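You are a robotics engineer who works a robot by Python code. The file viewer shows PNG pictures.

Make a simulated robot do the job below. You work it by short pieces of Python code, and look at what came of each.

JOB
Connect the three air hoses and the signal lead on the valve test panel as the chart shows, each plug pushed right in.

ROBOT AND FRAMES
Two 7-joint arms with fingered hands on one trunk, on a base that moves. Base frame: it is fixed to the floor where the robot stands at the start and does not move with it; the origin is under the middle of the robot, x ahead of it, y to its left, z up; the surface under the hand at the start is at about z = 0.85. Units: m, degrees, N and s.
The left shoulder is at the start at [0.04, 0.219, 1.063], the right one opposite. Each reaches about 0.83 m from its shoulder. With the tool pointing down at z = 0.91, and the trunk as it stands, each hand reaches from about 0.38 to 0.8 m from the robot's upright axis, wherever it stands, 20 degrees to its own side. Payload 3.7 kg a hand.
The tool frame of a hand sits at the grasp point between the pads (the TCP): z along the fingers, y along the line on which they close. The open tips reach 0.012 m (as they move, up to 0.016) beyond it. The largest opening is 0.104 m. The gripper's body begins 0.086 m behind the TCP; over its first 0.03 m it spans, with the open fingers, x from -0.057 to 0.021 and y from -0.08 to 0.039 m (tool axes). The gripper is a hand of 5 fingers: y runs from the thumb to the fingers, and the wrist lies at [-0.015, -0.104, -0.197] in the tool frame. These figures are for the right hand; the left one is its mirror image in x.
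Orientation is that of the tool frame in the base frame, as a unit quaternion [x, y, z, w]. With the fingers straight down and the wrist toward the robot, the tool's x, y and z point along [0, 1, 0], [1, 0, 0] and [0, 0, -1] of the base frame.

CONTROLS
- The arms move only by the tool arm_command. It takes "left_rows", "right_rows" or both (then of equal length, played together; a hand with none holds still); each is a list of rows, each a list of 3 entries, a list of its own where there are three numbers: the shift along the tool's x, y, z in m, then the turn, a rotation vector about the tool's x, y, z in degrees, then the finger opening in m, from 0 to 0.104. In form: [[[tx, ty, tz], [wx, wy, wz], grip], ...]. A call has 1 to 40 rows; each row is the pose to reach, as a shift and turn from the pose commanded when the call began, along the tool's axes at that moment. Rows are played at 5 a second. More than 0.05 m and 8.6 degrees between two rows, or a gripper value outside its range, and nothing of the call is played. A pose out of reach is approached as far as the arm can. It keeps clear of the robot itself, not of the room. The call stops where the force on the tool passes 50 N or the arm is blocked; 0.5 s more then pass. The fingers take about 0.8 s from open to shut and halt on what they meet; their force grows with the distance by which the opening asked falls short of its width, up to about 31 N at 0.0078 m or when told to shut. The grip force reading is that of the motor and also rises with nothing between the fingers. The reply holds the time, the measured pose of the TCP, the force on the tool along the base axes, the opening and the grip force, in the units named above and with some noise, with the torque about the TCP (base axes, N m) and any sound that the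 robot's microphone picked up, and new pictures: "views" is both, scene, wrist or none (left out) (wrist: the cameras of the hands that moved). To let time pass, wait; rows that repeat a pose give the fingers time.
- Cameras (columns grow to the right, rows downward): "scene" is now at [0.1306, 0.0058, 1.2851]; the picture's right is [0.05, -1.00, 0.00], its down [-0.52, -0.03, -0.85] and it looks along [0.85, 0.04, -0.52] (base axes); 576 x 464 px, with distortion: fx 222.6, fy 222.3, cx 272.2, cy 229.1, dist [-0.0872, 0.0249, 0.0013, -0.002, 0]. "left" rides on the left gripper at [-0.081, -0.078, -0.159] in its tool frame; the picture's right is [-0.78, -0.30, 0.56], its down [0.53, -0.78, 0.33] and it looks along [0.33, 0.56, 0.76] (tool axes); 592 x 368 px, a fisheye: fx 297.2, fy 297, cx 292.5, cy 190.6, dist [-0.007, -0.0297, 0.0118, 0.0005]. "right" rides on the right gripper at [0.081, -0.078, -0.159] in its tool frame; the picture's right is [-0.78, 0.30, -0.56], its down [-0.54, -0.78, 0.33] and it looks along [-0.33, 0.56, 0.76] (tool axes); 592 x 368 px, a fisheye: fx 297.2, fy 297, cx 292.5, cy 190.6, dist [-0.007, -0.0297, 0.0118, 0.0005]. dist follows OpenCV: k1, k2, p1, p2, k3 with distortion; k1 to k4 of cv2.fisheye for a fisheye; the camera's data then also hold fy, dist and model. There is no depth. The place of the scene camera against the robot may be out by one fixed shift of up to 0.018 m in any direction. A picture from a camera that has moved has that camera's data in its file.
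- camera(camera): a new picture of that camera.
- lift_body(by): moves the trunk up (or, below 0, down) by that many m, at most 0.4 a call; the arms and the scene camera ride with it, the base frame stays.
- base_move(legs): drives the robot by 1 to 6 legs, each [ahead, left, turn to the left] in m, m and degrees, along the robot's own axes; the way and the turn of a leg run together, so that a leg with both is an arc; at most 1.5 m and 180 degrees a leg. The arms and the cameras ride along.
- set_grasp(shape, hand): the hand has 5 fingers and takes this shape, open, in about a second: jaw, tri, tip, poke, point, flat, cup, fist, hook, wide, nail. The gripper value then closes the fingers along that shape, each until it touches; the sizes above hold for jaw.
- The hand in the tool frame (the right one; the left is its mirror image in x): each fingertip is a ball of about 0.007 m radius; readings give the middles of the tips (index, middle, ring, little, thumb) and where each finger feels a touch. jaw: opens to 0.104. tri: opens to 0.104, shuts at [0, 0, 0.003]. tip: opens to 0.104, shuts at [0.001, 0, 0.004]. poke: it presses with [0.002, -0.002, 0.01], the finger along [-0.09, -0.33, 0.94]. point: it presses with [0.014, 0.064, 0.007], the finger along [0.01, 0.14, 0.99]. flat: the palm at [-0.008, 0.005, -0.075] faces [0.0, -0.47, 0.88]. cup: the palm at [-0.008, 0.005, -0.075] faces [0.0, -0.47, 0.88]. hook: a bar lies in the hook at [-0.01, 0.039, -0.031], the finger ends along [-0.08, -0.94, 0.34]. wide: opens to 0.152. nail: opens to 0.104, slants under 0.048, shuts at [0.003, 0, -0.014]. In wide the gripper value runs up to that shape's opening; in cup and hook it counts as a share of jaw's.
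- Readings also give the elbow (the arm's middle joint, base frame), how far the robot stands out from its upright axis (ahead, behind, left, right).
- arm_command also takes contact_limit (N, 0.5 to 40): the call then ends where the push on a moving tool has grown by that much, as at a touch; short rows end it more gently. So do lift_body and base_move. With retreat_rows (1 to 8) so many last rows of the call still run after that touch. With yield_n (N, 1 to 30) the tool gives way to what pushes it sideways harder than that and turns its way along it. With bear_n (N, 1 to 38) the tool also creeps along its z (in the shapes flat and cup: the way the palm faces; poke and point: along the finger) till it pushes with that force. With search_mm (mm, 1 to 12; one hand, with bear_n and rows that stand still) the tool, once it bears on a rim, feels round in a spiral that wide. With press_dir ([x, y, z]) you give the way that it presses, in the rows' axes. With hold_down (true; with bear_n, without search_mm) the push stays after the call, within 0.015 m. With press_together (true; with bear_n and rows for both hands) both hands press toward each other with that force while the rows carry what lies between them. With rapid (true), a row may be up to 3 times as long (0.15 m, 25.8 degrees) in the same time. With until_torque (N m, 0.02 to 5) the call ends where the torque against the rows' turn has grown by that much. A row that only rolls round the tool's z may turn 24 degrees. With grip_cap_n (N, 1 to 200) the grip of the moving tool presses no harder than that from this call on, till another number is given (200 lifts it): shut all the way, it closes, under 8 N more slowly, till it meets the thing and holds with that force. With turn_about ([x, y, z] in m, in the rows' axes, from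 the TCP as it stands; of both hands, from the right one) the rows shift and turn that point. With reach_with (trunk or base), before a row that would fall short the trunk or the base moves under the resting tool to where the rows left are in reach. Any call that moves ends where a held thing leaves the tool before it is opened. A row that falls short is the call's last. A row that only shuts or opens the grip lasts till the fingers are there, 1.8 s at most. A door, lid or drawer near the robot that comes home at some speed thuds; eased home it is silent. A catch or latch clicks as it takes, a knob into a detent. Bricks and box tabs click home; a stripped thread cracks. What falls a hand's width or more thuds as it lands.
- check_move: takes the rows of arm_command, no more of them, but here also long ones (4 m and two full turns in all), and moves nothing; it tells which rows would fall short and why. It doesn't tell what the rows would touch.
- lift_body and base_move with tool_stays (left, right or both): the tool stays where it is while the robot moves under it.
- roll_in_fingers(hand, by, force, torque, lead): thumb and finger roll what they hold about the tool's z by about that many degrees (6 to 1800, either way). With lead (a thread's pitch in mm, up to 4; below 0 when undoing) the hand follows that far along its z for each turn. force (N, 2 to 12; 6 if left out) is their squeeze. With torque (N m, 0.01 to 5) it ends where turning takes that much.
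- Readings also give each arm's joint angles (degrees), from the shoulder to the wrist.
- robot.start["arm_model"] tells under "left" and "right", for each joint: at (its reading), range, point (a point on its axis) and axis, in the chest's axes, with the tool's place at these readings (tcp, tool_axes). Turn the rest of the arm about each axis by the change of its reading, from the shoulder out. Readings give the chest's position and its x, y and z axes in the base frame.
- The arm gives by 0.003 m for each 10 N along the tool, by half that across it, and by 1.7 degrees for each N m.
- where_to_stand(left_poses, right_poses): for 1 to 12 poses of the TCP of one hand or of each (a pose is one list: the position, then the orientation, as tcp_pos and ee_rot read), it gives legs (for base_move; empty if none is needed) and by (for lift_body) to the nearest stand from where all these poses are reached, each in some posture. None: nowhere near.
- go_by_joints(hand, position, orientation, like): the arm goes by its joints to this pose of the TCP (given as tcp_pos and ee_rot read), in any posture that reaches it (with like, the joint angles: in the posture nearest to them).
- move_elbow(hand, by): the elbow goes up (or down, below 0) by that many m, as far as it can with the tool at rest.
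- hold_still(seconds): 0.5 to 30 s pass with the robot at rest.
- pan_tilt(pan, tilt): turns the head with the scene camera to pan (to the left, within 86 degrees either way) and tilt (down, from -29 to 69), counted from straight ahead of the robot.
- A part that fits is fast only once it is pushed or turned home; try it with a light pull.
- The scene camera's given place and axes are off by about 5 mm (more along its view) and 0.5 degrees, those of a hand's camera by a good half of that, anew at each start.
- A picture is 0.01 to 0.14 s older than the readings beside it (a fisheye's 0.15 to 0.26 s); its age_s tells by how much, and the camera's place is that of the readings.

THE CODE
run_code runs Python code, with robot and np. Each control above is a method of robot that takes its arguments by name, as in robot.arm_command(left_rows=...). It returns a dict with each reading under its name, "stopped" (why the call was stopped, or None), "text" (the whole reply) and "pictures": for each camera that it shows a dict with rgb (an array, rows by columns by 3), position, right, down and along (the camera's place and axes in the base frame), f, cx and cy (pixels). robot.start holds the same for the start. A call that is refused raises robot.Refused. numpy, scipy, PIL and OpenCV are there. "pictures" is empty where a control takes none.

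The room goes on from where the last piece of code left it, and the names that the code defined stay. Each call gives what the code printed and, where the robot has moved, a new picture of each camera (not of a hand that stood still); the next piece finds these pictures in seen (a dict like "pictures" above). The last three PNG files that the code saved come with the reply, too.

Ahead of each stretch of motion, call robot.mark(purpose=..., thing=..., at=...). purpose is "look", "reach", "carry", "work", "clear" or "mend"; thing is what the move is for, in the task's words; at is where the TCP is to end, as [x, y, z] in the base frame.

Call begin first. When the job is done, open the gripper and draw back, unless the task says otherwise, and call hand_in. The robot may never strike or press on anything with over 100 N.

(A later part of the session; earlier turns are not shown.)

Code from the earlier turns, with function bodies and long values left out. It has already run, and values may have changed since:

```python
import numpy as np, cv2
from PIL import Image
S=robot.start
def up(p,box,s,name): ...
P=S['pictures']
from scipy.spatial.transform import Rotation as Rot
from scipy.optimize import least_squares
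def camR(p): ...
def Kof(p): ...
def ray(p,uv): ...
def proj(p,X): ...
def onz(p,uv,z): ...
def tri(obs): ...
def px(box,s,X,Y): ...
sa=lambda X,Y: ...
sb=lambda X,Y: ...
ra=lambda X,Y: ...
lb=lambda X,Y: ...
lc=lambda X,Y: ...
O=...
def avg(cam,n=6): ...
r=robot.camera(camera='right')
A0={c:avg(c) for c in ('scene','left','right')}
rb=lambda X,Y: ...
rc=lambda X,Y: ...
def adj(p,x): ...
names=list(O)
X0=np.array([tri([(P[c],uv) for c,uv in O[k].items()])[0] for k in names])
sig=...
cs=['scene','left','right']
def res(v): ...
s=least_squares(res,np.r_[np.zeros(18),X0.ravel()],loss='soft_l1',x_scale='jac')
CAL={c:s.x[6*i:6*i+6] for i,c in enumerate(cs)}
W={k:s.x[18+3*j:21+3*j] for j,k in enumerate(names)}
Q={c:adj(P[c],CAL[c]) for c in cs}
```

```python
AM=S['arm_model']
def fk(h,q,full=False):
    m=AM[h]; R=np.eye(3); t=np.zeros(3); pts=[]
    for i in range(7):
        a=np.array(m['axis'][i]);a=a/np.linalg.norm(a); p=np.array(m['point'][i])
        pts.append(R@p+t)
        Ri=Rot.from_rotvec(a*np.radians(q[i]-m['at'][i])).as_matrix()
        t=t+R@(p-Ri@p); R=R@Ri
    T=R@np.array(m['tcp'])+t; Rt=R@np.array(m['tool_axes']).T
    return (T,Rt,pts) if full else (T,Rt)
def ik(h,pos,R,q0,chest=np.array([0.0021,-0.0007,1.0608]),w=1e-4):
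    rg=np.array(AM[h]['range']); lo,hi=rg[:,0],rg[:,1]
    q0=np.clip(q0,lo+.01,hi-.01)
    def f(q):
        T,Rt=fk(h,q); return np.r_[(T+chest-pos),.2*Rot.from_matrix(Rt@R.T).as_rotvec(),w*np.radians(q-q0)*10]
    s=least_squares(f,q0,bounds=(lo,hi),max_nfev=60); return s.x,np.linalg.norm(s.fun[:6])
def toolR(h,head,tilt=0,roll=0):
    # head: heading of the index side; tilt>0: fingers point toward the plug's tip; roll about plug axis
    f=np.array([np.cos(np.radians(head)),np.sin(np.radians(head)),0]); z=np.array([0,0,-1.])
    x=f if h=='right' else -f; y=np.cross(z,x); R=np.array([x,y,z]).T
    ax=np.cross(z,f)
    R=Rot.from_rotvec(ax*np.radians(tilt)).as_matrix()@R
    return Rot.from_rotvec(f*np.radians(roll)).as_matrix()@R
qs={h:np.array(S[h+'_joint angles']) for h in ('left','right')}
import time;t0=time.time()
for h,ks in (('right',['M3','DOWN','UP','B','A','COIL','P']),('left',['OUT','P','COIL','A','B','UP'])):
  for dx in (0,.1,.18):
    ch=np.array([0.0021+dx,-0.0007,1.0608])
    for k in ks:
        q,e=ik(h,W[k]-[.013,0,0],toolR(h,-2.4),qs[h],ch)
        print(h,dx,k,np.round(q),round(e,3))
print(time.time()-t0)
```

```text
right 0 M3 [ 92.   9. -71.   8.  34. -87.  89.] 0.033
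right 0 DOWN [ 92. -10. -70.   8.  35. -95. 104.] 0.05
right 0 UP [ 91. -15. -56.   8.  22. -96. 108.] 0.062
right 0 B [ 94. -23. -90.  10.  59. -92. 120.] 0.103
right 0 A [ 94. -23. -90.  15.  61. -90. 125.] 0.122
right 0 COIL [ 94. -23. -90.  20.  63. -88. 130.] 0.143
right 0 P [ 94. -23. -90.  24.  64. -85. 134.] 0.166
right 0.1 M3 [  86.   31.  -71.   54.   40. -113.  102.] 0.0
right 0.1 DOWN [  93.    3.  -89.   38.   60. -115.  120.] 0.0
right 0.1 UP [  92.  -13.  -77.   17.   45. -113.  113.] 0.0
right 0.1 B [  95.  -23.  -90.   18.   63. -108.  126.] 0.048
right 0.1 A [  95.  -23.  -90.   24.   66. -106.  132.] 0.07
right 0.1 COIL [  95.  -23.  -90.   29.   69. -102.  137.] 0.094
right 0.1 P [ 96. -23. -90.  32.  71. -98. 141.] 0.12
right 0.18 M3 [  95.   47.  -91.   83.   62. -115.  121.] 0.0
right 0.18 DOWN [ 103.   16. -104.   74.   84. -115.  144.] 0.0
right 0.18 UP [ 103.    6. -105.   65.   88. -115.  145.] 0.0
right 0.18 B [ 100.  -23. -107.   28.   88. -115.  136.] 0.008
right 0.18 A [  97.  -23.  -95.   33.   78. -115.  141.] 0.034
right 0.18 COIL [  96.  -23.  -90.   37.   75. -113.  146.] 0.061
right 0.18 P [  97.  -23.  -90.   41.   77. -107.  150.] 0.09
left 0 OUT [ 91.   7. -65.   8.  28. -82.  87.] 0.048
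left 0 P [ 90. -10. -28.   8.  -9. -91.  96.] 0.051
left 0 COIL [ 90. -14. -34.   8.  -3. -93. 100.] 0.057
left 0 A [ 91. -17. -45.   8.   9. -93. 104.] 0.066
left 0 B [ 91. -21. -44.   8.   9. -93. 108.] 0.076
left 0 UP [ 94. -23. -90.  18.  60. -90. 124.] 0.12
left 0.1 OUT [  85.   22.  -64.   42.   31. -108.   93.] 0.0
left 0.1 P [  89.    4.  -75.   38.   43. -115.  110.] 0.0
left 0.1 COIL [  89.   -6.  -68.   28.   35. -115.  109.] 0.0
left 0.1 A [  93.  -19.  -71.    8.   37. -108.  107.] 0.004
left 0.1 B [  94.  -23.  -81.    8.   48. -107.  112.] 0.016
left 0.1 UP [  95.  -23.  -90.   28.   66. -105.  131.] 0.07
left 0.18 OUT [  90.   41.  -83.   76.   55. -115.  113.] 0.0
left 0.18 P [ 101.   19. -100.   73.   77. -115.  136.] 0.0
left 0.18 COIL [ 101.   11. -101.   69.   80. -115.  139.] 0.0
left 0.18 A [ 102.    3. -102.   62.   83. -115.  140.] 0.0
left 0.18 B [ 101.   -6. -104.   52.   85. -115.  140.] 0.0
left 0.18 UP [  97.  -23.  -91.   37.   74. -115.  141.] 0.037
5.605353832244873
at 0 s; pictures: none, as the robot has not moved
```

```python
W['M2']=np.array([0.722,-0.340,0.904])
def ikm(h,pos,R,ch,q0=None):
    rg=np.array(AM[h]['range']); lo,hi=rg[:,0],rg[:,1]; mid=(lo+hi)/2; half=(hi-lo)/2
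    q0=np.clip(qs[h] if q0 is None else q0,lo+1,hi-1)
    def f(q):
        T,Rt=fk(h,q); return np.r_[(T+ch-pos),.2*Rot.from_matrix(Rt@R.T).as_rotvec(),2e-3*((q-mid)/half)**3]
    s=least_squares(f,q0,bounds=(lo,hi),max_nfev=40); q=s.x
    return q,np.linalg.norm(s.fun[:6]),np.min(np.minimum(q-lo,hi-q))
picks={'k1':([.535,.027,.862],88),'k2':([.496,.028,.862],88),'y1':([.636,-.18,.862],37),'y2':([.658,-.212,.862],37),'r1':([.549,.302,.862],59),'r2':([.513,.317,.862],59),'b1':([.424,.424,.862],175),'b2':([.428,.386,.862],175)}
for dx,dy,dz in ((.15,0,.1),(.15,0,.16)):
  ch=np.array([0.0021+dx,dy,1.0608+dz])
  for tilt in (0,25):
    print('---',dx,dy,dz,tilt)
    for h,ks in (('right',['M2','UP','A','COIL']),('left',['OUT','P'])):
        for k in ks:
            out=''
            for roll in (0,25):
                q,e,m=ikm(h,W[k]-[.013,0,0],toolR(h,-2.4,tilt,roll if h=='right' else -roll),ch); out+=f'{np.round(q)} {e:.3f} {m:.0f} | '
            print(h,k,out)
    for k,(p,hd) in picks.items():
        h='left' if k[0]=='b' else 'right'
        q,e,m=ikm(h,np.array(p),toolR(h,hd,tilt),ch); print(h,k,f'{np.round(q)} {e:.3f} {m:.0f}')
print(toolR('right',0,25,25))
```

```text
--- 0.15 0 0.1 0
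right M2 [  93.   36. -107.   74.   69. -100.  130.] 0.000 15 | [ 83.  46. -84.  72.  74. -95. 117.] 0.000 20 | 
right UP [  94.    0. -113.   53.   85. -104.  142.] 0.000 11 | [ 86.  19. -90.  68.  79. -97. 141.] 0.000 18 | 
right A [  84.  -23.  -90.   29.   62. -106.  140.] 0.046 0 | [ 86. -23. -89.  17.  77. -95. 132.] 0.001 0 | 
right COIL [  85.  -23.  -90.   33.   64. -103.  145.] 0.072 0 | [ 86. -23. -90.  24.  79. -92. 139.] 0.023 0 | 
left OUT [  76.   35.  -77.   65.   44. -106.  111.] 0.000 9 | [ 81.  42. -78.  58.  70. -94. 103.] 0.000 21 | 
left P [  93.   13. -109.   62.   76. -102.  135.] 0.000 13 | [  79.   27.  -76.   68.   68. -101.  126.] 0.000 14 | 
right k1 [  83.   11. -105.  117.   42.  -93.  113.] 0.000 22
right k2 [  81.    9. -105.  123.   41.  -99.  118.] 0.000 16
right y1 [  89.   31. -109.  106.   56.  -96.  131.] 0.000 19
right y2 [  87.   36. -105.  102.   52.  -94.  124.] 0.000 21
right r1 [ 69. -23. -90.  72.  37. -94. 120.] 0.085 0
right r2 [ 66. -23. -90.  76.  35. -95. 123.] 0.096 0
left b1 [  51.   97.  -74.  102.  129.  -71. -104.] 0.000 35
left b2 [ 46.  95. -69. 108. 127. -66. -97.] 0.000 36
--- 0.15 0 0.1 25
right M2 [  54.   42.  -55.   97.   20. -110.  132.] 0.000 5 | [ 53.  52. -48.  96.  46. -94. 136.] 0.000 21 | 
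right UP [  89.   10. -105.   79.   60. -105.  170.] 0.000 2 | [  66.   22.  -67.   91.   42. -106.  160.] 0.000 9 | 
right A [  79.  -23.  -90.   39.   44. -106.  158.] 0.016 0 | [  69.  -12.  -67.   58.   33. -104.  162.] 0.000 10 | 
right COIL [  80.  -23.  -90.   43.   45. -103.  161.] 0.045 0 | [ 79. -21. -81.  41.  49. -94. 166.] 0.000 2 | 
left OUT [  52.   41.  -48.   90.   17. -102.  121.] 0.000 13 | [ 56.  50. -49.  86.  47. -88. 125.] 0.000 27 | 
left P [  37.   -9.  -15.   88.  -42. -107.   94.] 0.000 8 | [  56.   29.  -50.   93.   35. -105.  141.] 0.000 10 | 
right k1 [ 46.  28. -74. 127.  17. -83.  96.] 0.000 17
right k2 [ 41.  27. -75. 133.  12. -89.  96.] 0.000 11
right y1 [  37.   38.  -54.  121.   10. -100.  115.] 0.000 15
right y2 [ 40.  43. -55. 117.  15. -94. 114.] 0.000 21
right r1 [ 59. -23. -90.  75.  16. -91. 132.] 0.039 0
right r2 [ 55. -23. -90.  80.  12. -93. 132.] 0.051 0
left b1 [ 55.  81. -73.  87. 123. -95. -85.] 0.000 20
left b2 [ 54.  79. -72.  93. 123. -92. -79.] 0.000 23
--- 0.15 0 0.16 0
right M2 [  64.   33.  -67.   70.   36. -110.  119.] 0.000 5 | [ 72.  45. -77.  69.  67. -91. 117.] 0.000 24 | 
right UP [  84.   -0. -108.   48.   75. -102.  141.] 0.000 13 | [ 78.  18. -87.  65.  72. -94. 140.] 0.000 21 | 
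right A [  78.  -23.  -90.   27.   57. -101.  141.] 0.050 0 | [ 80. -23. -89.  16.  74. -89. 133.] 0.005 0 | 
right COIL [ 78. -23. -90.  32.  59. -98. 145.] 0.076 0 | [ 79. -23. -90.  23.  74. -86. 139.] 0.027 0 | 
left OUT [  70.   33.  -75.   61.   40. -100.  113.] 0.000 15 | [ 71.  39. -71.  55.  63. -90. 102.] 0.000 25 | 
left P [  83.   12. -102.   58.   65. -101.  135.] 0.000 14 | [ 73.  25. -77.  65.  65. -95. 125.] 0.000 20 | 
right k1 [  67.   13. -101.  112.   27.  -95.  105.] 0.000 20
right k2 [  68.   11. -105.  118.   28.  -99.  113.] 0.000 16
right y1 [ 73.  32. -99. 101.  42. -98. 127.] 0.000 17
right y2 [ 67.  35. -90.  97.  37. -97. 118.] 0.000 18
right r1 [ 58. -23. -90.  67.  25. -91. 118.] 0.085 0
right r2 [ 54. -23. -90.  72.  22. -93. 120.] 0.095 0
left b1 [  29.   92.  -62.   97.  129.  -63. -110.] 0.000 35
left b2 [  18.   90.  -50.  103.  125.  -60. -103.] 0.000 39
--- 0.15 0 0.16 25
right M2 [  34.   28.  -30.   93.   -5. -105.  116.] 0.000 10 | [ 43.  48. -43.  93.  38. -89. 134.] 0.000 26 | 
right UP [  37.  -12.  -27.   75.  -39. -109.  115.] 0.000 6 | [  37.    1.  -28.   88.   -4. -109.  128.] 0.000 6 | 
right A [  72.  -23.  -90.   37.   38. -101.  160.] 0.022 0 | [ 63. -13. -66.  54.  27. -98. 161.] 0.000 10 | 
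right COIL [ 72. -23. -90.  41.  38. -98. 162.] 0.050 0 | [ 72. -23. -82.  35.  44. -88. 165.] 0.000 0 | 
left OUT [ 36.  27. -26.  86.  -5. -96. 108.] 0.000 19 | [ 46.  46. -43.  83.  40. -84. 123.] 0.000 31 | 
left P [  33.   -4.  -21.   83.  -36. -103.  104.] 0.000 12 | [  47.   26.  -45.   90.   26. -100.  137.] 0.000 15 | 
right k1 [ 31.  26. -68. 120.   7. -76.  87.] 0.000 24
right k2 [ 22.  25. -65. 126.   1. -80.  84.] 0.000 18
right y1 [ 24.  33. -46. 115.  -2. -92. 109.] 0.000 23
right y2 [ 30.  39. -51. 111.   6. -86. 112.] 0.000 29
right r1 [ 49. -23. -90.  69.   6. -85. 130.] 0.038 0
right r2 [ 44. -23. -90.  73.   1. -87. 130.] 0.048 0
left b1 [ 45.  76. -70.  81. 120. -90. -90.] 0.000 25
left b2 [ 44.  74. -68.  87. 119. -87. -84.] 0.000 28
[[ 0.9063  0.      0.4226]
 [-0.1786 -0.9063  0.383 ]
 [ 0.383  -0.4226 -0.8214]]
at 0 s; pictures: none, as the robot has not moved
```

```python
sc=Q['scene']
for uv in [(7,328),(210,353),(332,364),(570,381),(160,204),(435,216)]: print('edge',uv,onz(sc,uv,.855))
for uv in [(148,437),(420,460),(413,440)]: print('foot',uv,onz(sc,uv,0))
print(onz(sc,(62,343),.8),onz(sc,(505,387),.8))
up(A0['scene'],(0,310,576,464),3,'a.png')
up(A0['right'],(0,280,160,368),6,'b.png')
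up(A0['left'],(470,270,592,368),6,'c.png')
for z in (.1,.2,.3):
    print(z,[onz(Q['left'],uv,z) for uv in [(496,355),(505,328),(568,292),(590,295)]],[onz(Q['right'],uv,z) for uv in [(20,310),(48,305),(85,325),(104,362)]])
```

```text
edge (7, 328) [0.3685 0.6046 0.855 ]
edge (210, 353) [0.3479 0.1422 0.855 ]
edge (332, 364) [ 0.3379 -0.0902  0.855 ]
edge (570, 381) [ 0.3251 -0.5116  0.855 ]
edge (160, 204) [1.0058 0.5676 0.855 ]
edge (435, 216) [ 0.9561 -0.6419  0.855 ]
foot (148, 437) [0.401  0.5771 0.    ]
foot (420, 460) [ 0.3842 -0.6026  0.    ]
foot (413, 440) [ 0.4453 -0.6045  0.    ]
[0.3721 0.5106 0.8   ] [ 0.3293 -0.4423  0.8   ]
0.1 [array([0.1554, 0.2031, 0.1   ]), array([0.2368, 0.1319, 0.1   ]), array([ 0.205 , -0.1614,  0.1   ]), array([ 0.1296, -0.2463,  0.1   ])] [array([0.1209, 0.247 , 0.1   ]), array([0.21  , 0.1505, 0.1   ]), array([ 0.2255, -0.0102,  0.1   ]), array([ 0.1293, -0.1278,  0.1   ])]
0.2 [array([0.1773, 0.2034, 0.2   ]), array([0.2519, 0.138 , 0.2   ]), array([ 0.2228, -0.131 ,  0.2   ]), array([ 0.1537, -0.2089,  0.2   ])] [array([0.1439, 0.2201, 0.2   ]), array([0.2255, 0.1319, 0.2   ]), array([ 0.2397, -0.0151,  0.2   ]), array([ 0.1516, -0.1226,  0.2   ])]
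0.3 [array([0.1992, 0.2036, 0.3   ]), array([0.2671, 0.1442, 0.3   ]), array([ 0.2406, -0.1007,  0.3   ]), array([ 0.1777, -0.1715,  0.3   ])] [array([0.167 , 0.1933, 0.3   ]), array([0.2409, 0.1133, 0.3   ]), array([ 0.2538, -0.02  ,  0.3   ]), array([ 0.174 , -0.1175,  0.3   ])]
at 0 s; pictures: a.png, b.png, c.png
```

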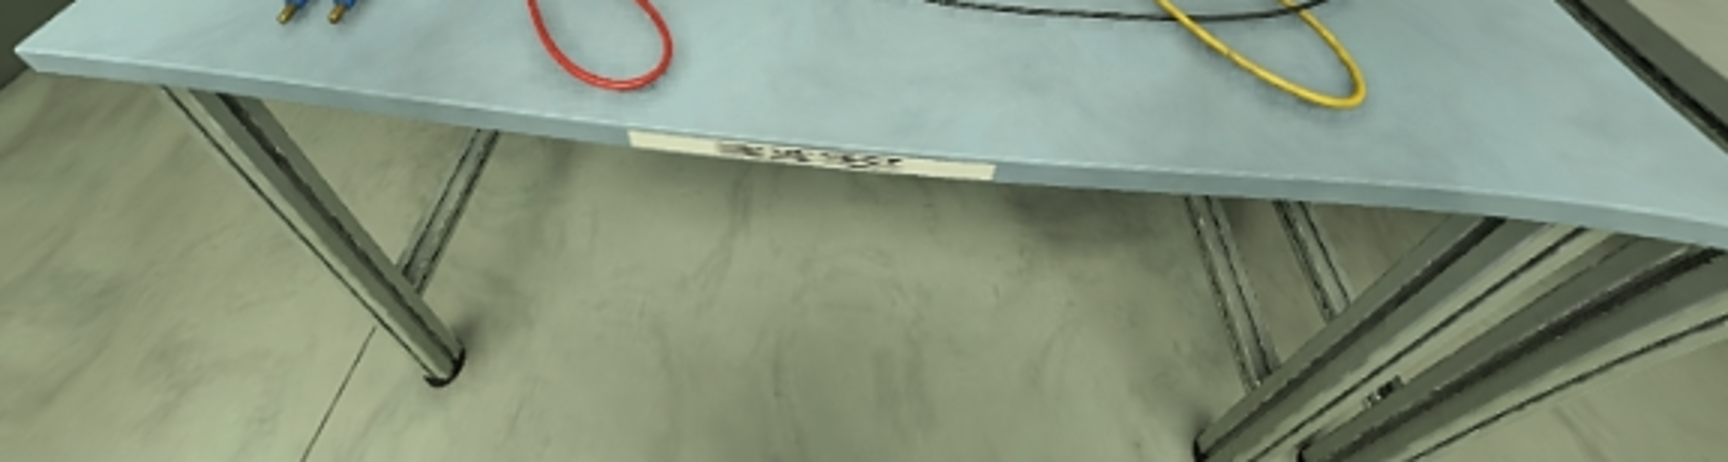

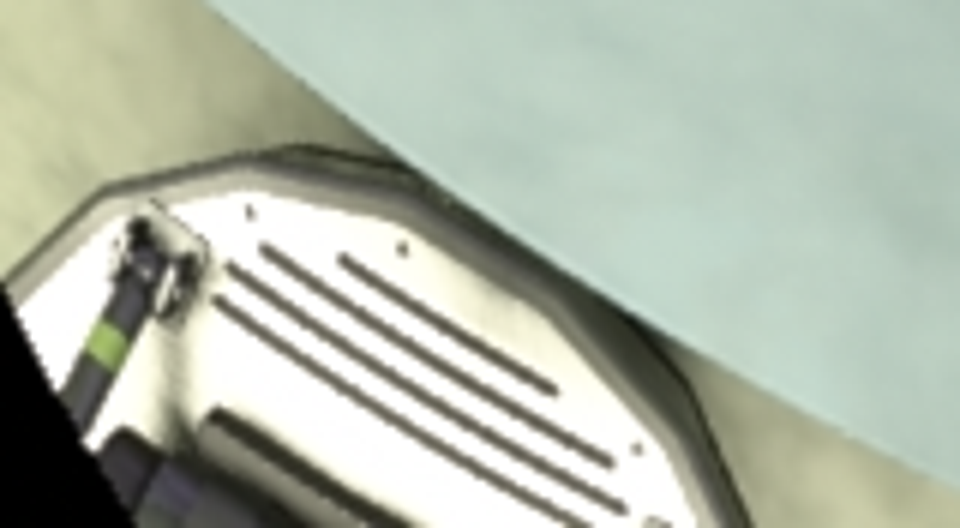

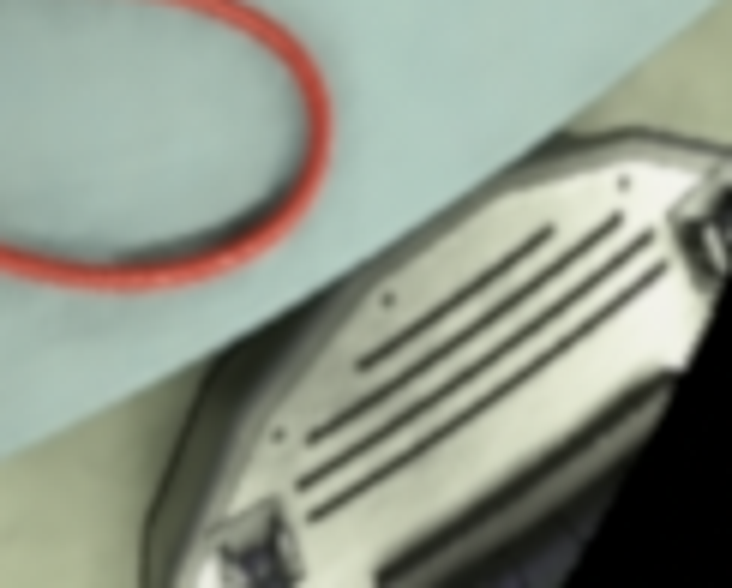

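```python
def seg(p,pts,z=.862):
    X=[onz(p,uv,z) for uv in pts]; d=X[0]-X[-1]
    print([np.round(x,4) for x in X],[round(1000*np.linalg.norm(X[i]-X[i+1]),1) for i in range(len(X)-1)],round(np.degrees(np.arctan2(d[1],d[0])),1))
seg(Q['right'],[rc(298,122),rc(308,168),rc(319,255),rc(324,290)])
seg(Q['right'],[rc(416,122),rc(427,168),rc(441,250),rc(446,285)])
seg(Q['left'],[lc(393,574),lc(430,569),lc(508,559),lc(540,556)])
seg(Q['left'],[lc(398,695),lc(433,692),lc(512,685),lc(545,684)])
seg(Q['left'],[lc(380,1088),lc(362,1048),lc(330,985),lc(318,962)])
seg(Q['right'],[ra(196,811),ra(215,827),ra(280,873),ra(306,892)])
seg(Q['right'],[ra(115,914),ra(135,930),ra(203,982),ra(230,1002)])
ch=np.array([0.135,.14,1.0608+.13])
for tilt in (0,20):
    print('---',tilt)
    for h,ks in (('right',['M2','DOWN','UP','B','A','COIL']),('left',['OUT','P'])):
        for k in ks:
            out=''
            for roll in (0,20):
                q,e,m=ikm(h,W[k]-[.013,0,0],toolR(h,-2.4,tilt,roll if h=='right' else -roll),ch); out+=f'{np.round(q)} {e:.3f} {m:.0f} | '
            print(h,k,out)
    for k,(p,hd) in picks.items():
        h='left' if k[0]=='b' else 'right'
        q,e,m=ikm(h,np.array(p),toolR(h,hd,tilt),ch); print(h,k,f'{np.round(q)} {e:.3f} {m:.0f}',fk(h,q,True)[2][3]+ch)
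pose=lambda h,p,R:list(p)+list(Rot.from_matrix(R).as_quat())
print(robot.where_to_stand(right_poses=[pose('right',W[k]-[.013,0,0],toolR('right',-2.4,10,15)) for k in ['M2','UP','COIL']]+[pose('right',picks[k][0],toolR('right',picks[k][1],10)) for k in ['k2','r2']],left_poses=[pose('left',W[k]-[.013,0,0],toolR('left',-2.4,10,-15)) for k in ['OUT','P']])['text'])
```

```text
[array([ 0.654 , -0.1677,  0.862 ]), array([ 0.6432, -0.176 ,  0.862 ]), array([ 0.6219, -0.1893,  0.862 ]), array([ 0.6135, -0.1947,  0.862 ])] [np.float64(13.6), np.float64(25.2), np.float64(9.9)] 33.7
[array([ 0.6764, -0.1993,  0.862 ]), array([ 0.6652, -0.208 ,  0.862 ]), array([ 0.6446, -0.2216,  0.862 ]), array([ 0.6357, -0.227 ,  0.862 ])] [np.float64(14.2), np.float64(24.7), np.float64(10.4)] 34.3
[array([0.5595, 0.3193, 0.862 ]), array([0.5549, 0.3076, 0.862 ]), array([0.5449, 0.2835, 0.862 ]), array([0.5405, 0.274 , 0.862 ])] [np.float64(12.6), np.float64(26.0), np.float64(10.5)] 67.2
[array([0.523 , 0.3339, 0.862 ]), array([0.5185, 0.3231, 0.862 ]), array([0.5084, 0.2993, 0.862 ]), array([0.5037, 0.2898, 0.862 ])] [np.float64(11.7), np.float64(25.9), np.float64(10.6)] 66.3
[array([0.4077, 0.3876, 0.862 ]), array([0.4224, 0.3884, 0.862 ]), array([0.4458, 0.3909, 0.862 ]), array([0.4544, 0.3919, 0.862 ])] [np.float64(14.6), np.float64(23.6), np.float64(8.7)] -174.8
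[array([0.5366, 0.0483, 0.862 ]), array([0.536 , 0.0405, 0.862 ]), array([0.536 , 0.0158, 0.862 ]), array([0.5358, 0.0061, 0.862 ])] [np.float64(7.9), np.float64(24.7), np.float64(9.8)] 88.9
[array([0.4974, 0.0503, 0.862 ]), array([0.4971, 0.0424, 0.862 ]), array([0.4964, 0.0167, 0.862 ]), array([0.4961, 0.0069, 0.862 ])] [np.float64(7.9), np.float64(25.7), np.float64(9.9)] 88.3
--- 0
right M2 [ 76.  43. -81.  57.  46. -94. 106.] 0.000 21 | [ 81.  46. -86.  48.  70. -85.  95.] 0.000 30 | 
right DOWN [  85.   28.  -99.   63.   62. -101.  128.] 0.000 14 | [ 82.  37. -88.  65.  71. -93. 121.] 0.000 22 | 
right UP [  90.   19. -109.   60.   73.  -99.  134.] 0.000 16 | [ 85.  31. -93.  65.  75. -93. 128.] 0.000 22 | 
right B [  85.   -4. -104.   38.   72. -104.  134.] 0.000 11 | [  79.   11.  -81.   54.   65. -101.  134.] 0.000 14 | 
right A [  80.  -21.  -84.   11.   48. -104.  123.] 0.001 2 | [  74.    0.  -66.   46.   49. -106.  131.] 0.000 9 | 
right COIL [  81.  -23.  -90.   14.   56. -103.  128.] 0.018 0 | [  76.  -11.  -64.   31.   45. -103.  129.] 0.000 12 | 
left OUT [  76.   15.  -80.   53.   45. -108.  121.] 0.000 7 | [  75.   23.  -72.   57.   57. -100.  117.] 0.000 15 | 
left P [  80.  -22.  -82.   10.   44. -101.  119.] 0.002 1 | [  78.   -1.  -77.   42.   60. -101.  128.] 0.000 14 | 
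right k1 [ 62.  42. -90. 128.  26. -88.  90.] 0.000 16 [ 0.3952 -0.2753  1.0758]
right k2 [ 61.  42. -93. 135.  23. -93.  94.] 0.000 9 [ 0.3912 -0.2766  1.0704]
right y1 [ 71.  53. -89. 103.  39. -90. 109.] 0.000 25 [ 0.3701 -0.3193  1.1223]
right y2 [ 68.  54. -85.  97.  39. -86. 102.] 0.000 29 [ 0.3634 -0.3232  1.1174]
right r1 [  74.  -21. -100.   70.   47. -102.  123.] 0.000 2 [0.4493 0.0535 1.1082]
right r2 [  62.  -23.  -90.   72.   30. -112.  119.] 0.001 0 [0.4236 0.0628 1.0576]
left b1 [ 16.  81. -37. 118. 109. -61. -75.] 0.000 26 [0.2047 0.6703 1.1383]
left b2 [ 23.  76. -43. 121. 102. -62. -65.] 0.000 23 [0.2219 0.6627 1.113 ]
--- 20
right M2 [ 53.  51. -52.  79.  25. -91. 118.] 0.000 24 | [ 57.  56. -52.  73.  49. -82. 113.] 0.000 33 | 
right DOWN [  42.   19.  -28.   84.  -10. -111.  108.] 0.000 4 | [ 58.  42. -56.  86.  41. -97. 134.] 0.000 18 | 
right UP [  41.    6.  -24.   82.  -23. -113.  104.] 0.000 2 | [ 65.  37. -67.  86.  45. -97. 143.] 0.000 18 | 
right B [  47.  -12.  -27.   66.  -32. -113.  114.] 0.000 2 | [  64.   15.  -63.   77.   36. -106.  149.] 0.000 9 | 
right A [  55.  -12.  -43.   55.  -13. -115.  128.] 0.000 0 | [  60.    4.  -54.   70.   23. -109.  144.] 0.000 6 | 
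right COIL [  71.  -15.  -73.   41.   24. -109.  145.] 0.000 6 | [  60.   -5.  -52.   61.   18. -108.  144.] 0.000 7 | 
left OUT [  42.    0.  -19.   77.  -29. -106.   98.] 0.000 9 | [ 60.  30. -56.  80.  37. -99. 133.] 0.000 16 | 
left P [  61.   -8.  -57.   56.    4. -113.  133.] 0.000 2 | [  62.    4.  -59.   69.   28. -106.  143.] 0.000 9 | 
right k1 [ 34.  51. -61. 130.  24. -68.  81.] 0.000 14 [ 0.3019 -0.3151  1.0212]
right k2 [ 29.  53. -61. 137.  19. -71.  84.] 0.000 7 [ 0.2819 -0.322   1.0168]
right y1 [ 33.  57. -48. 113.  21. -80. 107.] 0.000 31 [ 0.2852 -0.3367  1.0417]
right y2 [ 34.  58. -46. 106.  24. -75. 102.] 0.000 38 [ 0.286  -0.3406  1.0494]
right r1 [  54.  -10.  -86.   89.   13. -104.  124.] 0.000 11 [ 0.4253 -0.0061  1.0127]
right r2 [  46.  -13.  -84.   90.    3. -109.  121.] 0.000 6 [0.3949 0.0135 0.9838]
left b1 [ 40.  71. -58. 104. 114. -80. -65.] 0.000 35 [0.2596 0.6521 1.1058]
left b2 [ 47.  67. -66. 107. 113. -77. -60.] 0.000 37 [0.2806 0.6441 1.1024]
legs: [[0.15, 0.15, 0.0]]
by: 0.1
at 0 s; pictures: scene
```

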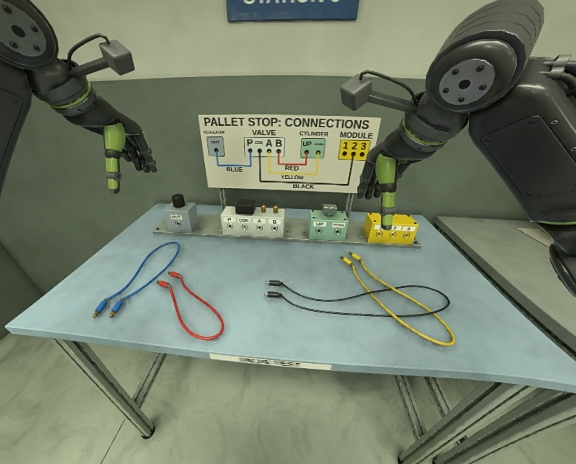

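```python
robot.mark(purpose='reach',thing='black signal lead plug',at=[0.536,0.027,0.865])
r=robot.lift_body(by=0.11); print(r['stopped'])
r=robot.base_move(legs=[[0.15,0.16,0]]); print(r['stopped'])
r=robot.set_grasp(shape='tip',hand='right'); print(r['text'])
```

```text
None
None
t: 5.1
left_tcp_pos: [0.6506, 0.4484, 1.2622]
left_ee_rot: [0.709, 0.705, -0.002, 0.0]
left_contact_force: [0.2, 0.5, -0.4]
left_ft_torque: [-0.03, 0.0, -0.03]
left_grip_width: 0.1037
left_grasp_force: 0.1
left_shape: jaw
left_fingertips: [[-0.0059, 0.058, 0.0036], [0.011, 0.0581, 0.0037], [0.0279, 0.0604, -0.0002], [0.043, 0.0571, -0.0197], [-0.001, -0.0588, 0.0023]]
left_joint angles: [99.1, 43.6, -42.4, 89.0, 67.4, -115.4, 31.8]
left_elbow: [0.4255, 0.5889, 1.2241]
right_tcp_pos: [0.6172, 0.0116, 1.2263]
right_ee_rot: [0.709, 0.705, -0.001, -0.001]
right_contact_force: [-0.9, 0.0, -0.1]
right_ft_torque: [-0.03, 0.0, 0.01]
right_grip_width: 0.1036
right_grasp_force: 0.0
right_shape: tip
right_fingertips: [[0.001, 0.0585, 0.0031], [-0.009, -0.0032, -0.0466], [-0.0243, -0.0073, -0.0535], [-0.0363, -0.0095, -0.0571], [-0.0002, -0.0592, 0.0018]]
right_joint angles: [100.4, 33.2, -52.2, 102.7, 71.4, -115.4, 57.9]
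right_elbow: [0.4542, -0.2188, 1.2336]
trunk travel left (down, up): [-0.409, 0.063]
robot x, y, heading: [0.1523, 0.1605, -0.3]
stands out: [0.575, 0.337, 0.507, 0.456]
chest position: [0.1526, 0.163, 1.1711]
chest axes: [[1.0, -0.0062, -0.0023], [0.0062, 1.0, -0.0005], [0.0023, 0.0005, 1.0]]
head pan, tilt: [2.7, 31.4]
at 5 s; pictures: scene, right, left
```

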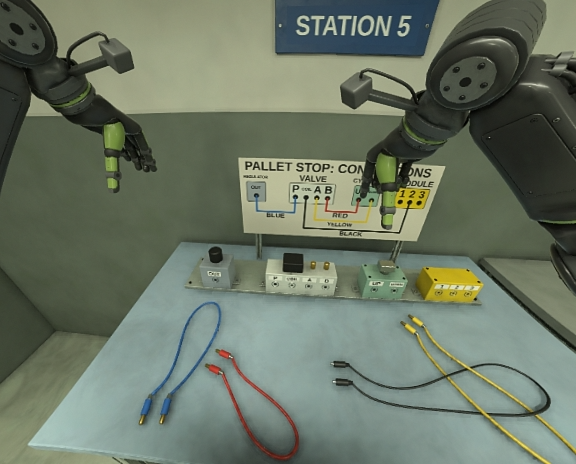

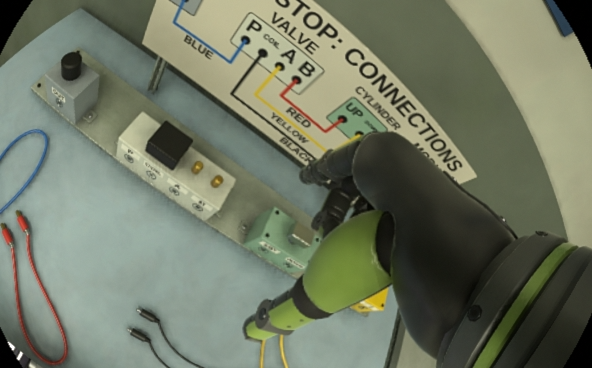

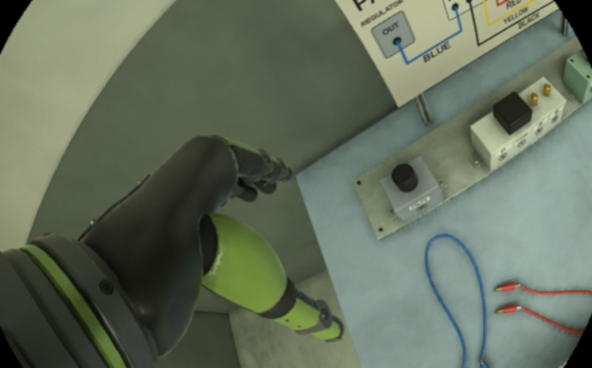

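```python
A1={c:avg(c) for c in ('scene','left','right')}
def view(p,box,s,name,pts=None,cal=None):
    box=[int(round(b)) for b in box]
    im=Image.fromarray(p['rgb']).crop(box); im=np.array(im.resize((im.width*s,im.height*s),Image.BICUBIC))
    if pts is not None:
        q=p if cal is None else adj(p,cal)
        for uv in proj(q,pts):
            X=(uv[0]-box[0]+.5)*s-.5;Y=(uv[1]-box[1]+.5)*s-.5
            if abs(X)<5000 and abs(Y)<5000: cv2.circle(im,(int(round(X)),int(round(Y))),2,(255,0,255),-1)
    Image.fromarray(im).save(name)
allp=np.array(list(W.values()))
view(A1['scene'],(180,240,490,400),5,'a.png',allp,CAL['scene'])
view(A1['right'],(0,40,330,360),4,'b.png',allp,CAL['right'])
view(A1['left'],(340,0,592,330),4,'c.png',allp,CAL['left'])
```

```text
at 5 s; pictures: a.png, b.png, c.png
```

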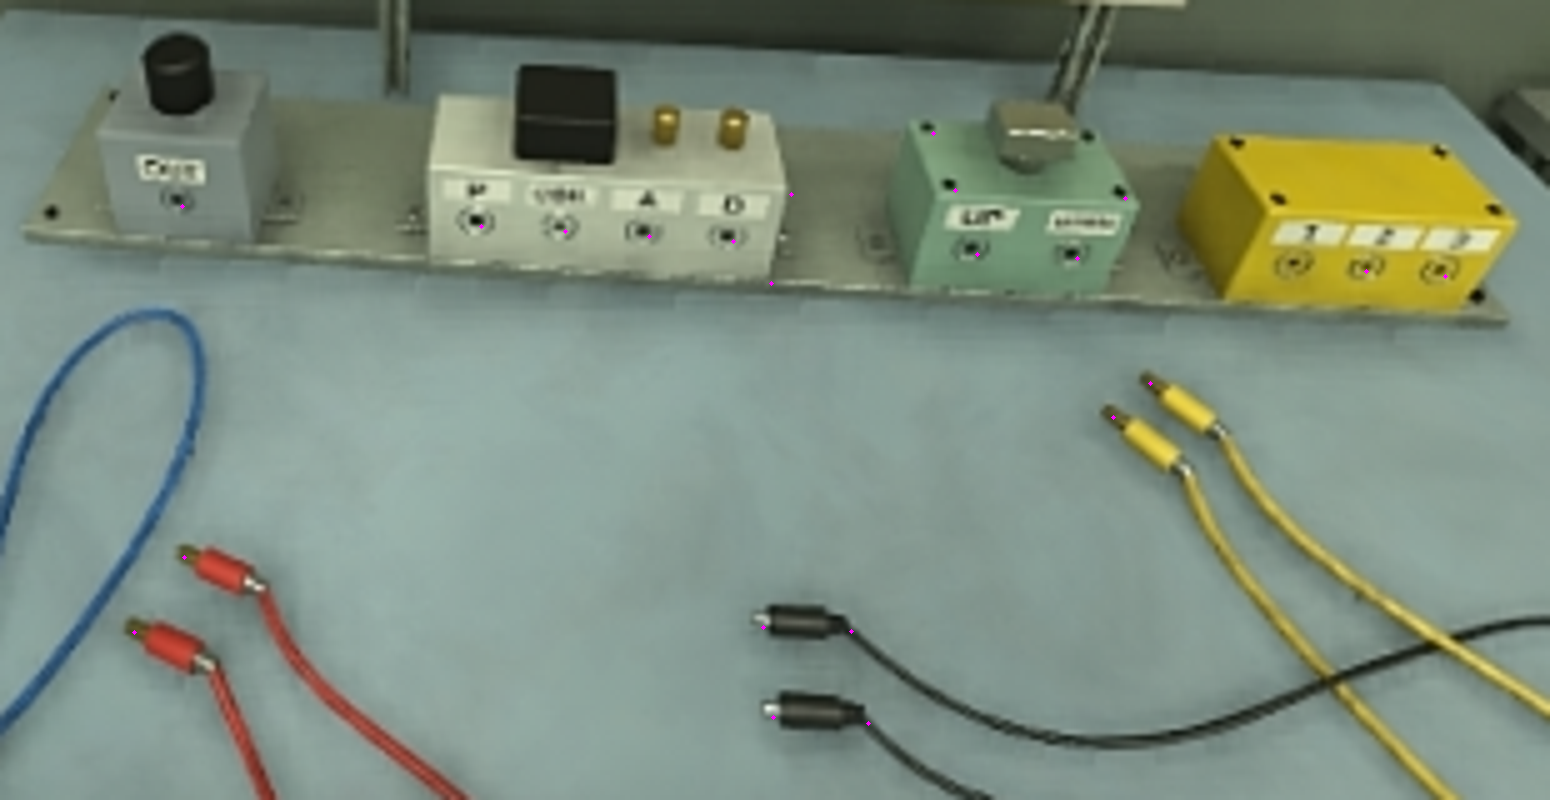

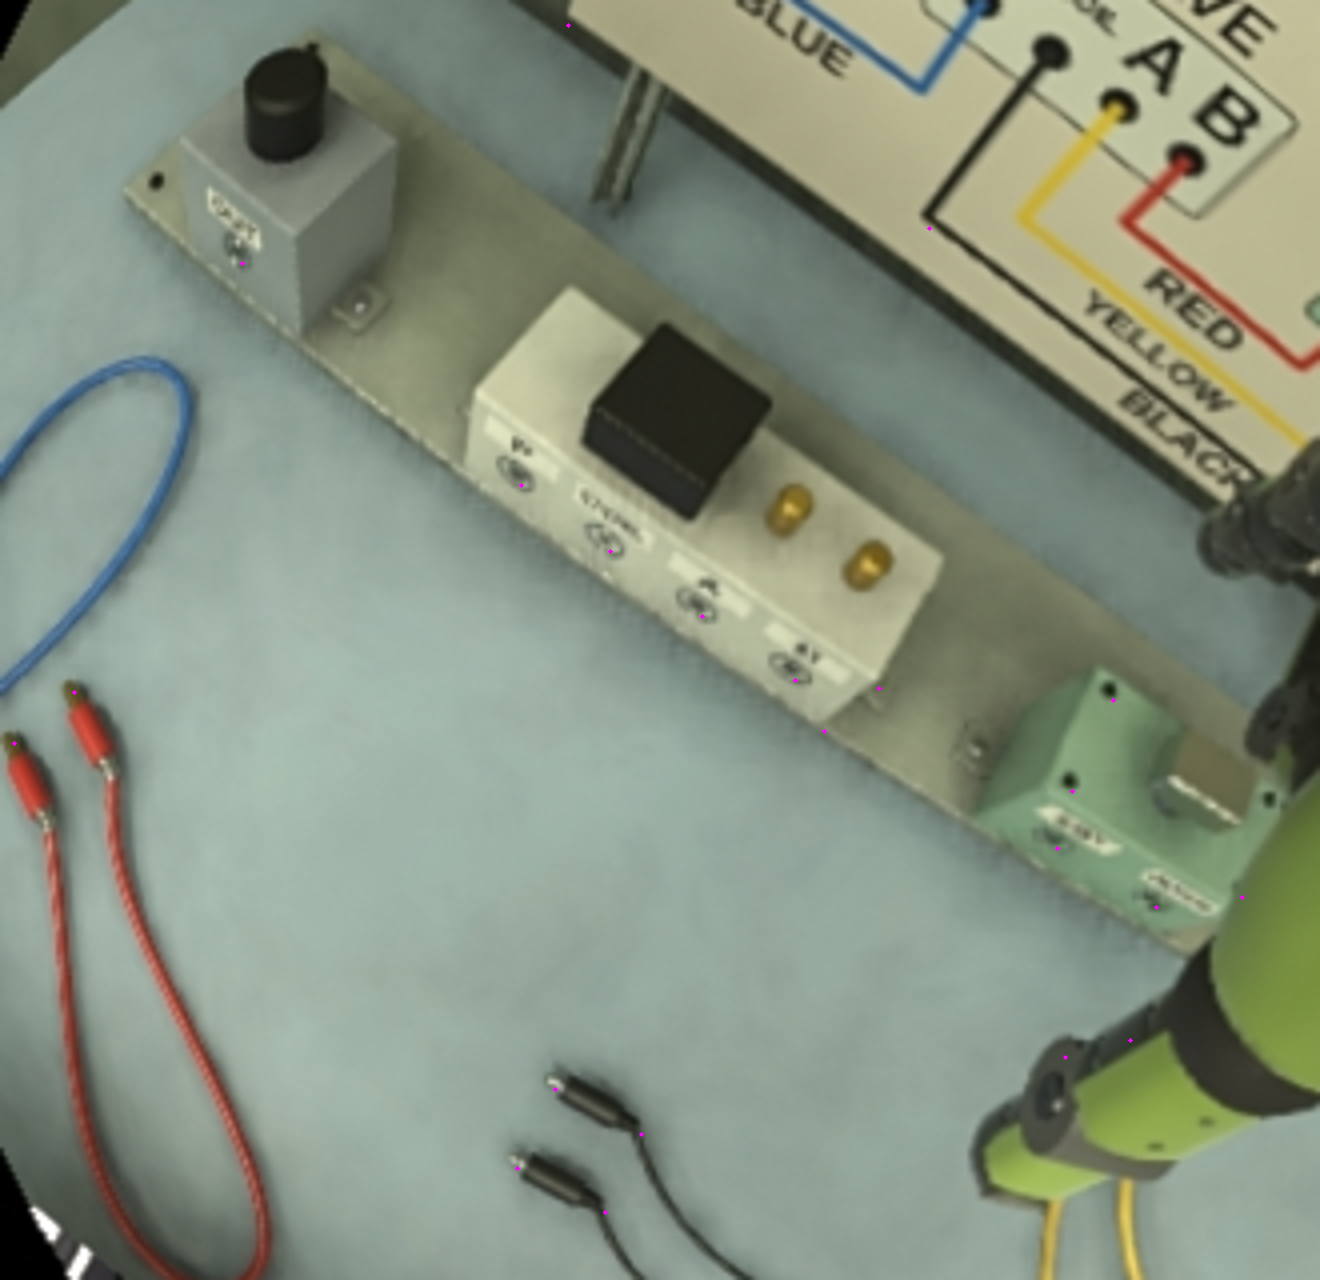

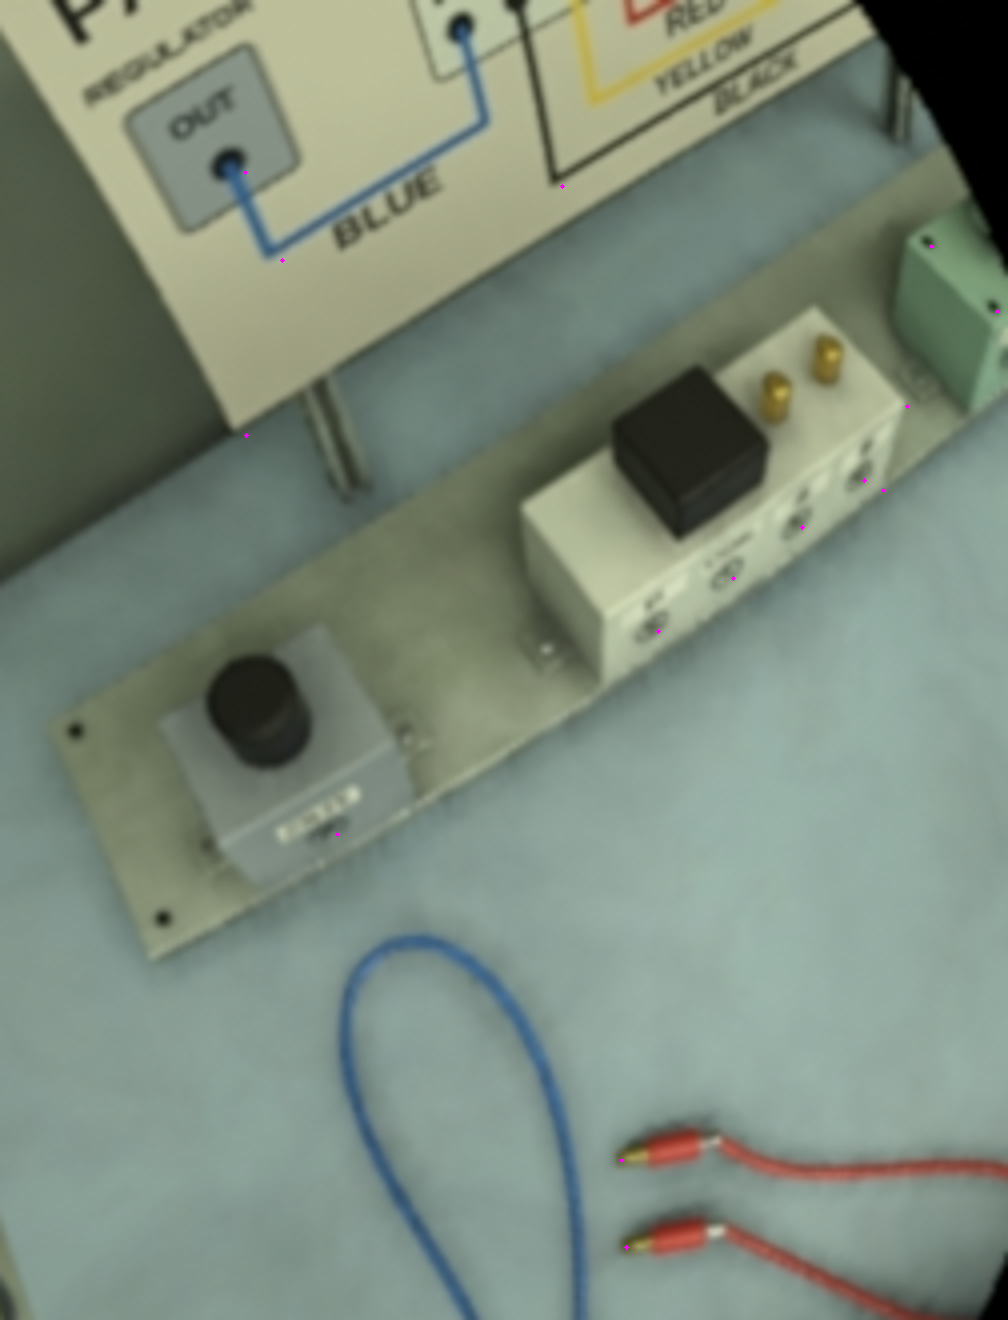

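```python
OBS=[]  # (picture id, point name, uv, sigma)
PIC={}
for c in cs: PIC['0'+c]=(c,P[c],0); PIC['1'+c]=(c,A1[c],1)
for k,o in O.items():
    for c,uv in o.items(): OBS.append(('0'+c,k,uv,.4))
def add(pid,box,s,d,sg=.4):
    for k,(X,Y) in d.items(): OBS.append((pid,k,px([int(round(b)) for b in box],s,X,Y),sg))
add('0scene',(150,105),5,dict(M1=(1146,644),M2=(1214,648),pl1=(39,620),pl4=(1329,688),chA=(596,232),chB=(643,232),chC=(548,230),mo1=(1124,580),mo2=(1326,591),mo3=(1104,543),mo4=(1293,553)))
add('1scene',(180,240),5,dict(OUT=(177,200),P=(476,221),COIL=(560,226),A=(643,231),B=(728,236),UP=(971,248),DOWN=(1072,253),M1=(1293,263),M2=(1366,267),M3=(1440,270),
  sc1=(949,184),sc2=(927,127),sc3=(1120,192),pl1=(52,212),pl2=(114,96),pl4=(1477,297),mo1=(1279,199),mo2=(1494,209),mo3=(1237,143),mo4=(1440,151),vTR=(785,188),
  k1tip=(755,620),k2tip=(763,709),k1end=(848,626),k2end=(865,715),y1tip=(1106,411),y2tip=(1144,377),r1tip=(180,551),r2tip=(128,625)))
add('1right',(0,40),4,dict(OUT=(237,252),P=(516,472),COIL=(605,540),A=(697,604),B=(790,669),UP=(1053,838),DOWN=(1151,898),sc1=(1069,781),sc2=(1109,690),pl1=(156,181),pl2=(313,49),
  chK2=(926,215),chC=(1051,52),chA=(1119,105),chB=(1185,160),vTR=(877,678),k1tip=(550,1078),k2tip=(512,1158),k1end=(638,1126),k2end=(602,1204),r1tip=(70,684),r2tip=(10,736)))
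add('1left',(340,0),4,dict(OUT=(327,829),P=(651,626),COIL=(727,573),A=(796,523),B=(859,477),sc1=(993,307),sc2=(927,241),pl1=(163,918),pl2=(76,731),chOUT=(230,164),chBlu=(270,254),chBL=(234,430),chK2=(555,182),vTR=(901,403),r1tip=(617,1159),r2tip=(622,1247)))
from scipy.sparse import lil_matrix
def bundle(extra=None,verbose=True):
    global W,CAL,PADJ
    names=sorted({k for _,k,_,_ in OBS if sum(o[1]==k for o in OBS)>=2})
    obs=[o for o in OBS if o[1] in names]; pids=list(PIC)
    for k in names:
        if k not in W: W[k]=tri([(adj(PIC[p][1],CAL[PIC[p][0]]),uv) for p,kk,uv,_ in obs if kk==k])[0]
    n0=18+3; n1=n0+6*len(pids); idx={k:i for i,k in enumerate(names)}
    by={p:[o for o in obs if o[0]==p] for p in pids}
    psig=np.r_[[.0004]*3,[np.radians(.06)]*3]
    def cams(v):
        out={}
        for j,p in enumerate(pids):
            c,pic,st=PIC[p]; i=cs.index(c); q=adj(pic,v[6*i:6*i+6]+v[n0+6*j:n0+6*j+6])
            if st==0:
                R=Rot.from_rotvec([0,0,v[20]]).as_matrix(); q['position']=R@q['position']+[v[18],v[19],0]
                for a in ('right','down','along'): q[a]=R@q[a]
            out[p]=q
        return out
    def res(v):
        C=cams(v); X=v[n1:].reshape(-1,3)
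        r=[v[6*i:6*i+6]/sig[c] for i,c in enumerate(cs)]+[v[18:21]/[.005,.005,.005]]+[(v[n0:n1].reshape(-1,6)/psig).ravel()]
        for p in pids:
            if by[p]: r.append(((proj(C[p],X[[idx[o[1]] for o in by[p]]])-np.array([o[2] for o in by[p]]))/np.array([o[3] for o in by[p]])[:,None]).ravel())
        if extra: r.append(extra({k:X[idx[k]] for k in names}))
        return np.concatenate(r)
    v0=np.r_[np.concatenate([CAL[c] for c in cs]),np.zeros(3+6*len(pids)),np.array([W[k] for k in names]).ravel()]
    s=least_squares(res,v0,loss='soft_l1',f_scale=1.5,x_scale='jac',max_nfev=25)
    v=s.x; CAL={c:v[6*i:6*i+6] for i,c in enumerate(cs)}; PADJ=cams(v)
    cov=np.linalg.inv(s.jac.T@s.jac); sd=np.sqrt(np.diag(cov))
    for k in names: W[k]=v[n1+3*idx[k]:n1+3*idx[k]+3]
    if verbose:
        for c in cs: print(c,CAL[c][:3],np.degrees(CAL[c][3:]))
        print('odo',v[18:21],'rms',np.sqrt(np.mean(s.fun[n1:]**2)))
        for k in names:
            if k in PORTS or k[-3:] in('tip','end'): print(k,W[k],np.round(1000*sd[n1+3*idx[k]:n1+3*idx[k]+3],1))
        for p,k,uv,sg in obs:
            e=proj(PADJ[p],W[k])[0]-uv
            if np.linalg.norm(e)>3*sg: print('  out',p,k,e)
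PORTS=['OUT','P','COIL','A','B','UP','DOWN','M1','M2','M3']
t0=time.time();bundle();print(time.time()-t0)
```

```text
scene [-0.0049  0.0125 -0.0048] [ 0.0675 -0.1128  0.0112]
left [-0.0003  0.0014 -0.0005] [ 0.1079 -0.2884 -0.1748]
right [ 0.0014 -0.0006  0.002 ] [-0.4405 -0.054   0.1551]
odo [0.0001 0.0003 0.0005] rms 0.649642296164233
A [0.7462 0.0854 0.8991] [2.6 2.8 4.4]
B [0.7436 0.0357 0.899 ] [2.6 3.  4.3]
COIL [0.7482 0.1351 0.8993] [2.5 2.6 4.4]
DOWN [ 0.7353 -0.1692  0.8977] [3.  4.2 4.3]
M1 [ 0.7293 -0.3037  0.8973] [4.8 5.8 5.2]
M2 [ 0.7265 -0.3476  0.8975] [4.8 6.2 5.2]
M3 [ 0.7261 -0.3947  0.8956] [4.5 6.4 5.2]
OUT [0.7601 0.3697 0.8981] [2.6 2.3 4.8]
P [0.751  0.1853 0.8991] [2.5 2.5 4.5]
UP [ 0.7373 -0.1088  0.8988] [2.9 3.8 4.3]
b1tip [0.4045 0.4316 0.8571] [3.  2.7 4.8]
b2tip [0.4085 0.3925 0.856 ] [3.  2.5 4.8]
k1end [0.5376 0.0053 0.8574] [2.7 3.2 4.2]
k1tip [0.5386 0.0473 0.858 ] [2.7 2.9 4.2]
k2end [0.4979 0.0067 0.8568] [2.8 3.1 4.1]
k2tip [0.4989 0.0492 0.8588] [2.8 2.9 4.2]
r1tip [0.5624 0.3238 0.8555] [2.5 2.2 4.7]
r2tip [0.5252 0.3387 0.8553] [2.6 2.2 4.7]
y1tip [ 0.6573 -0.1705  0.8553] [3.1 4.3 4.6]
y2tip [ 0.6798 -0.2027  0.8554] [3.2 4.6 4.7]
  out 0scene vTR [-0.6577  3.4071]
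3.3286125659942627
at 5 s; pictures: none, as the robot has not moved
```

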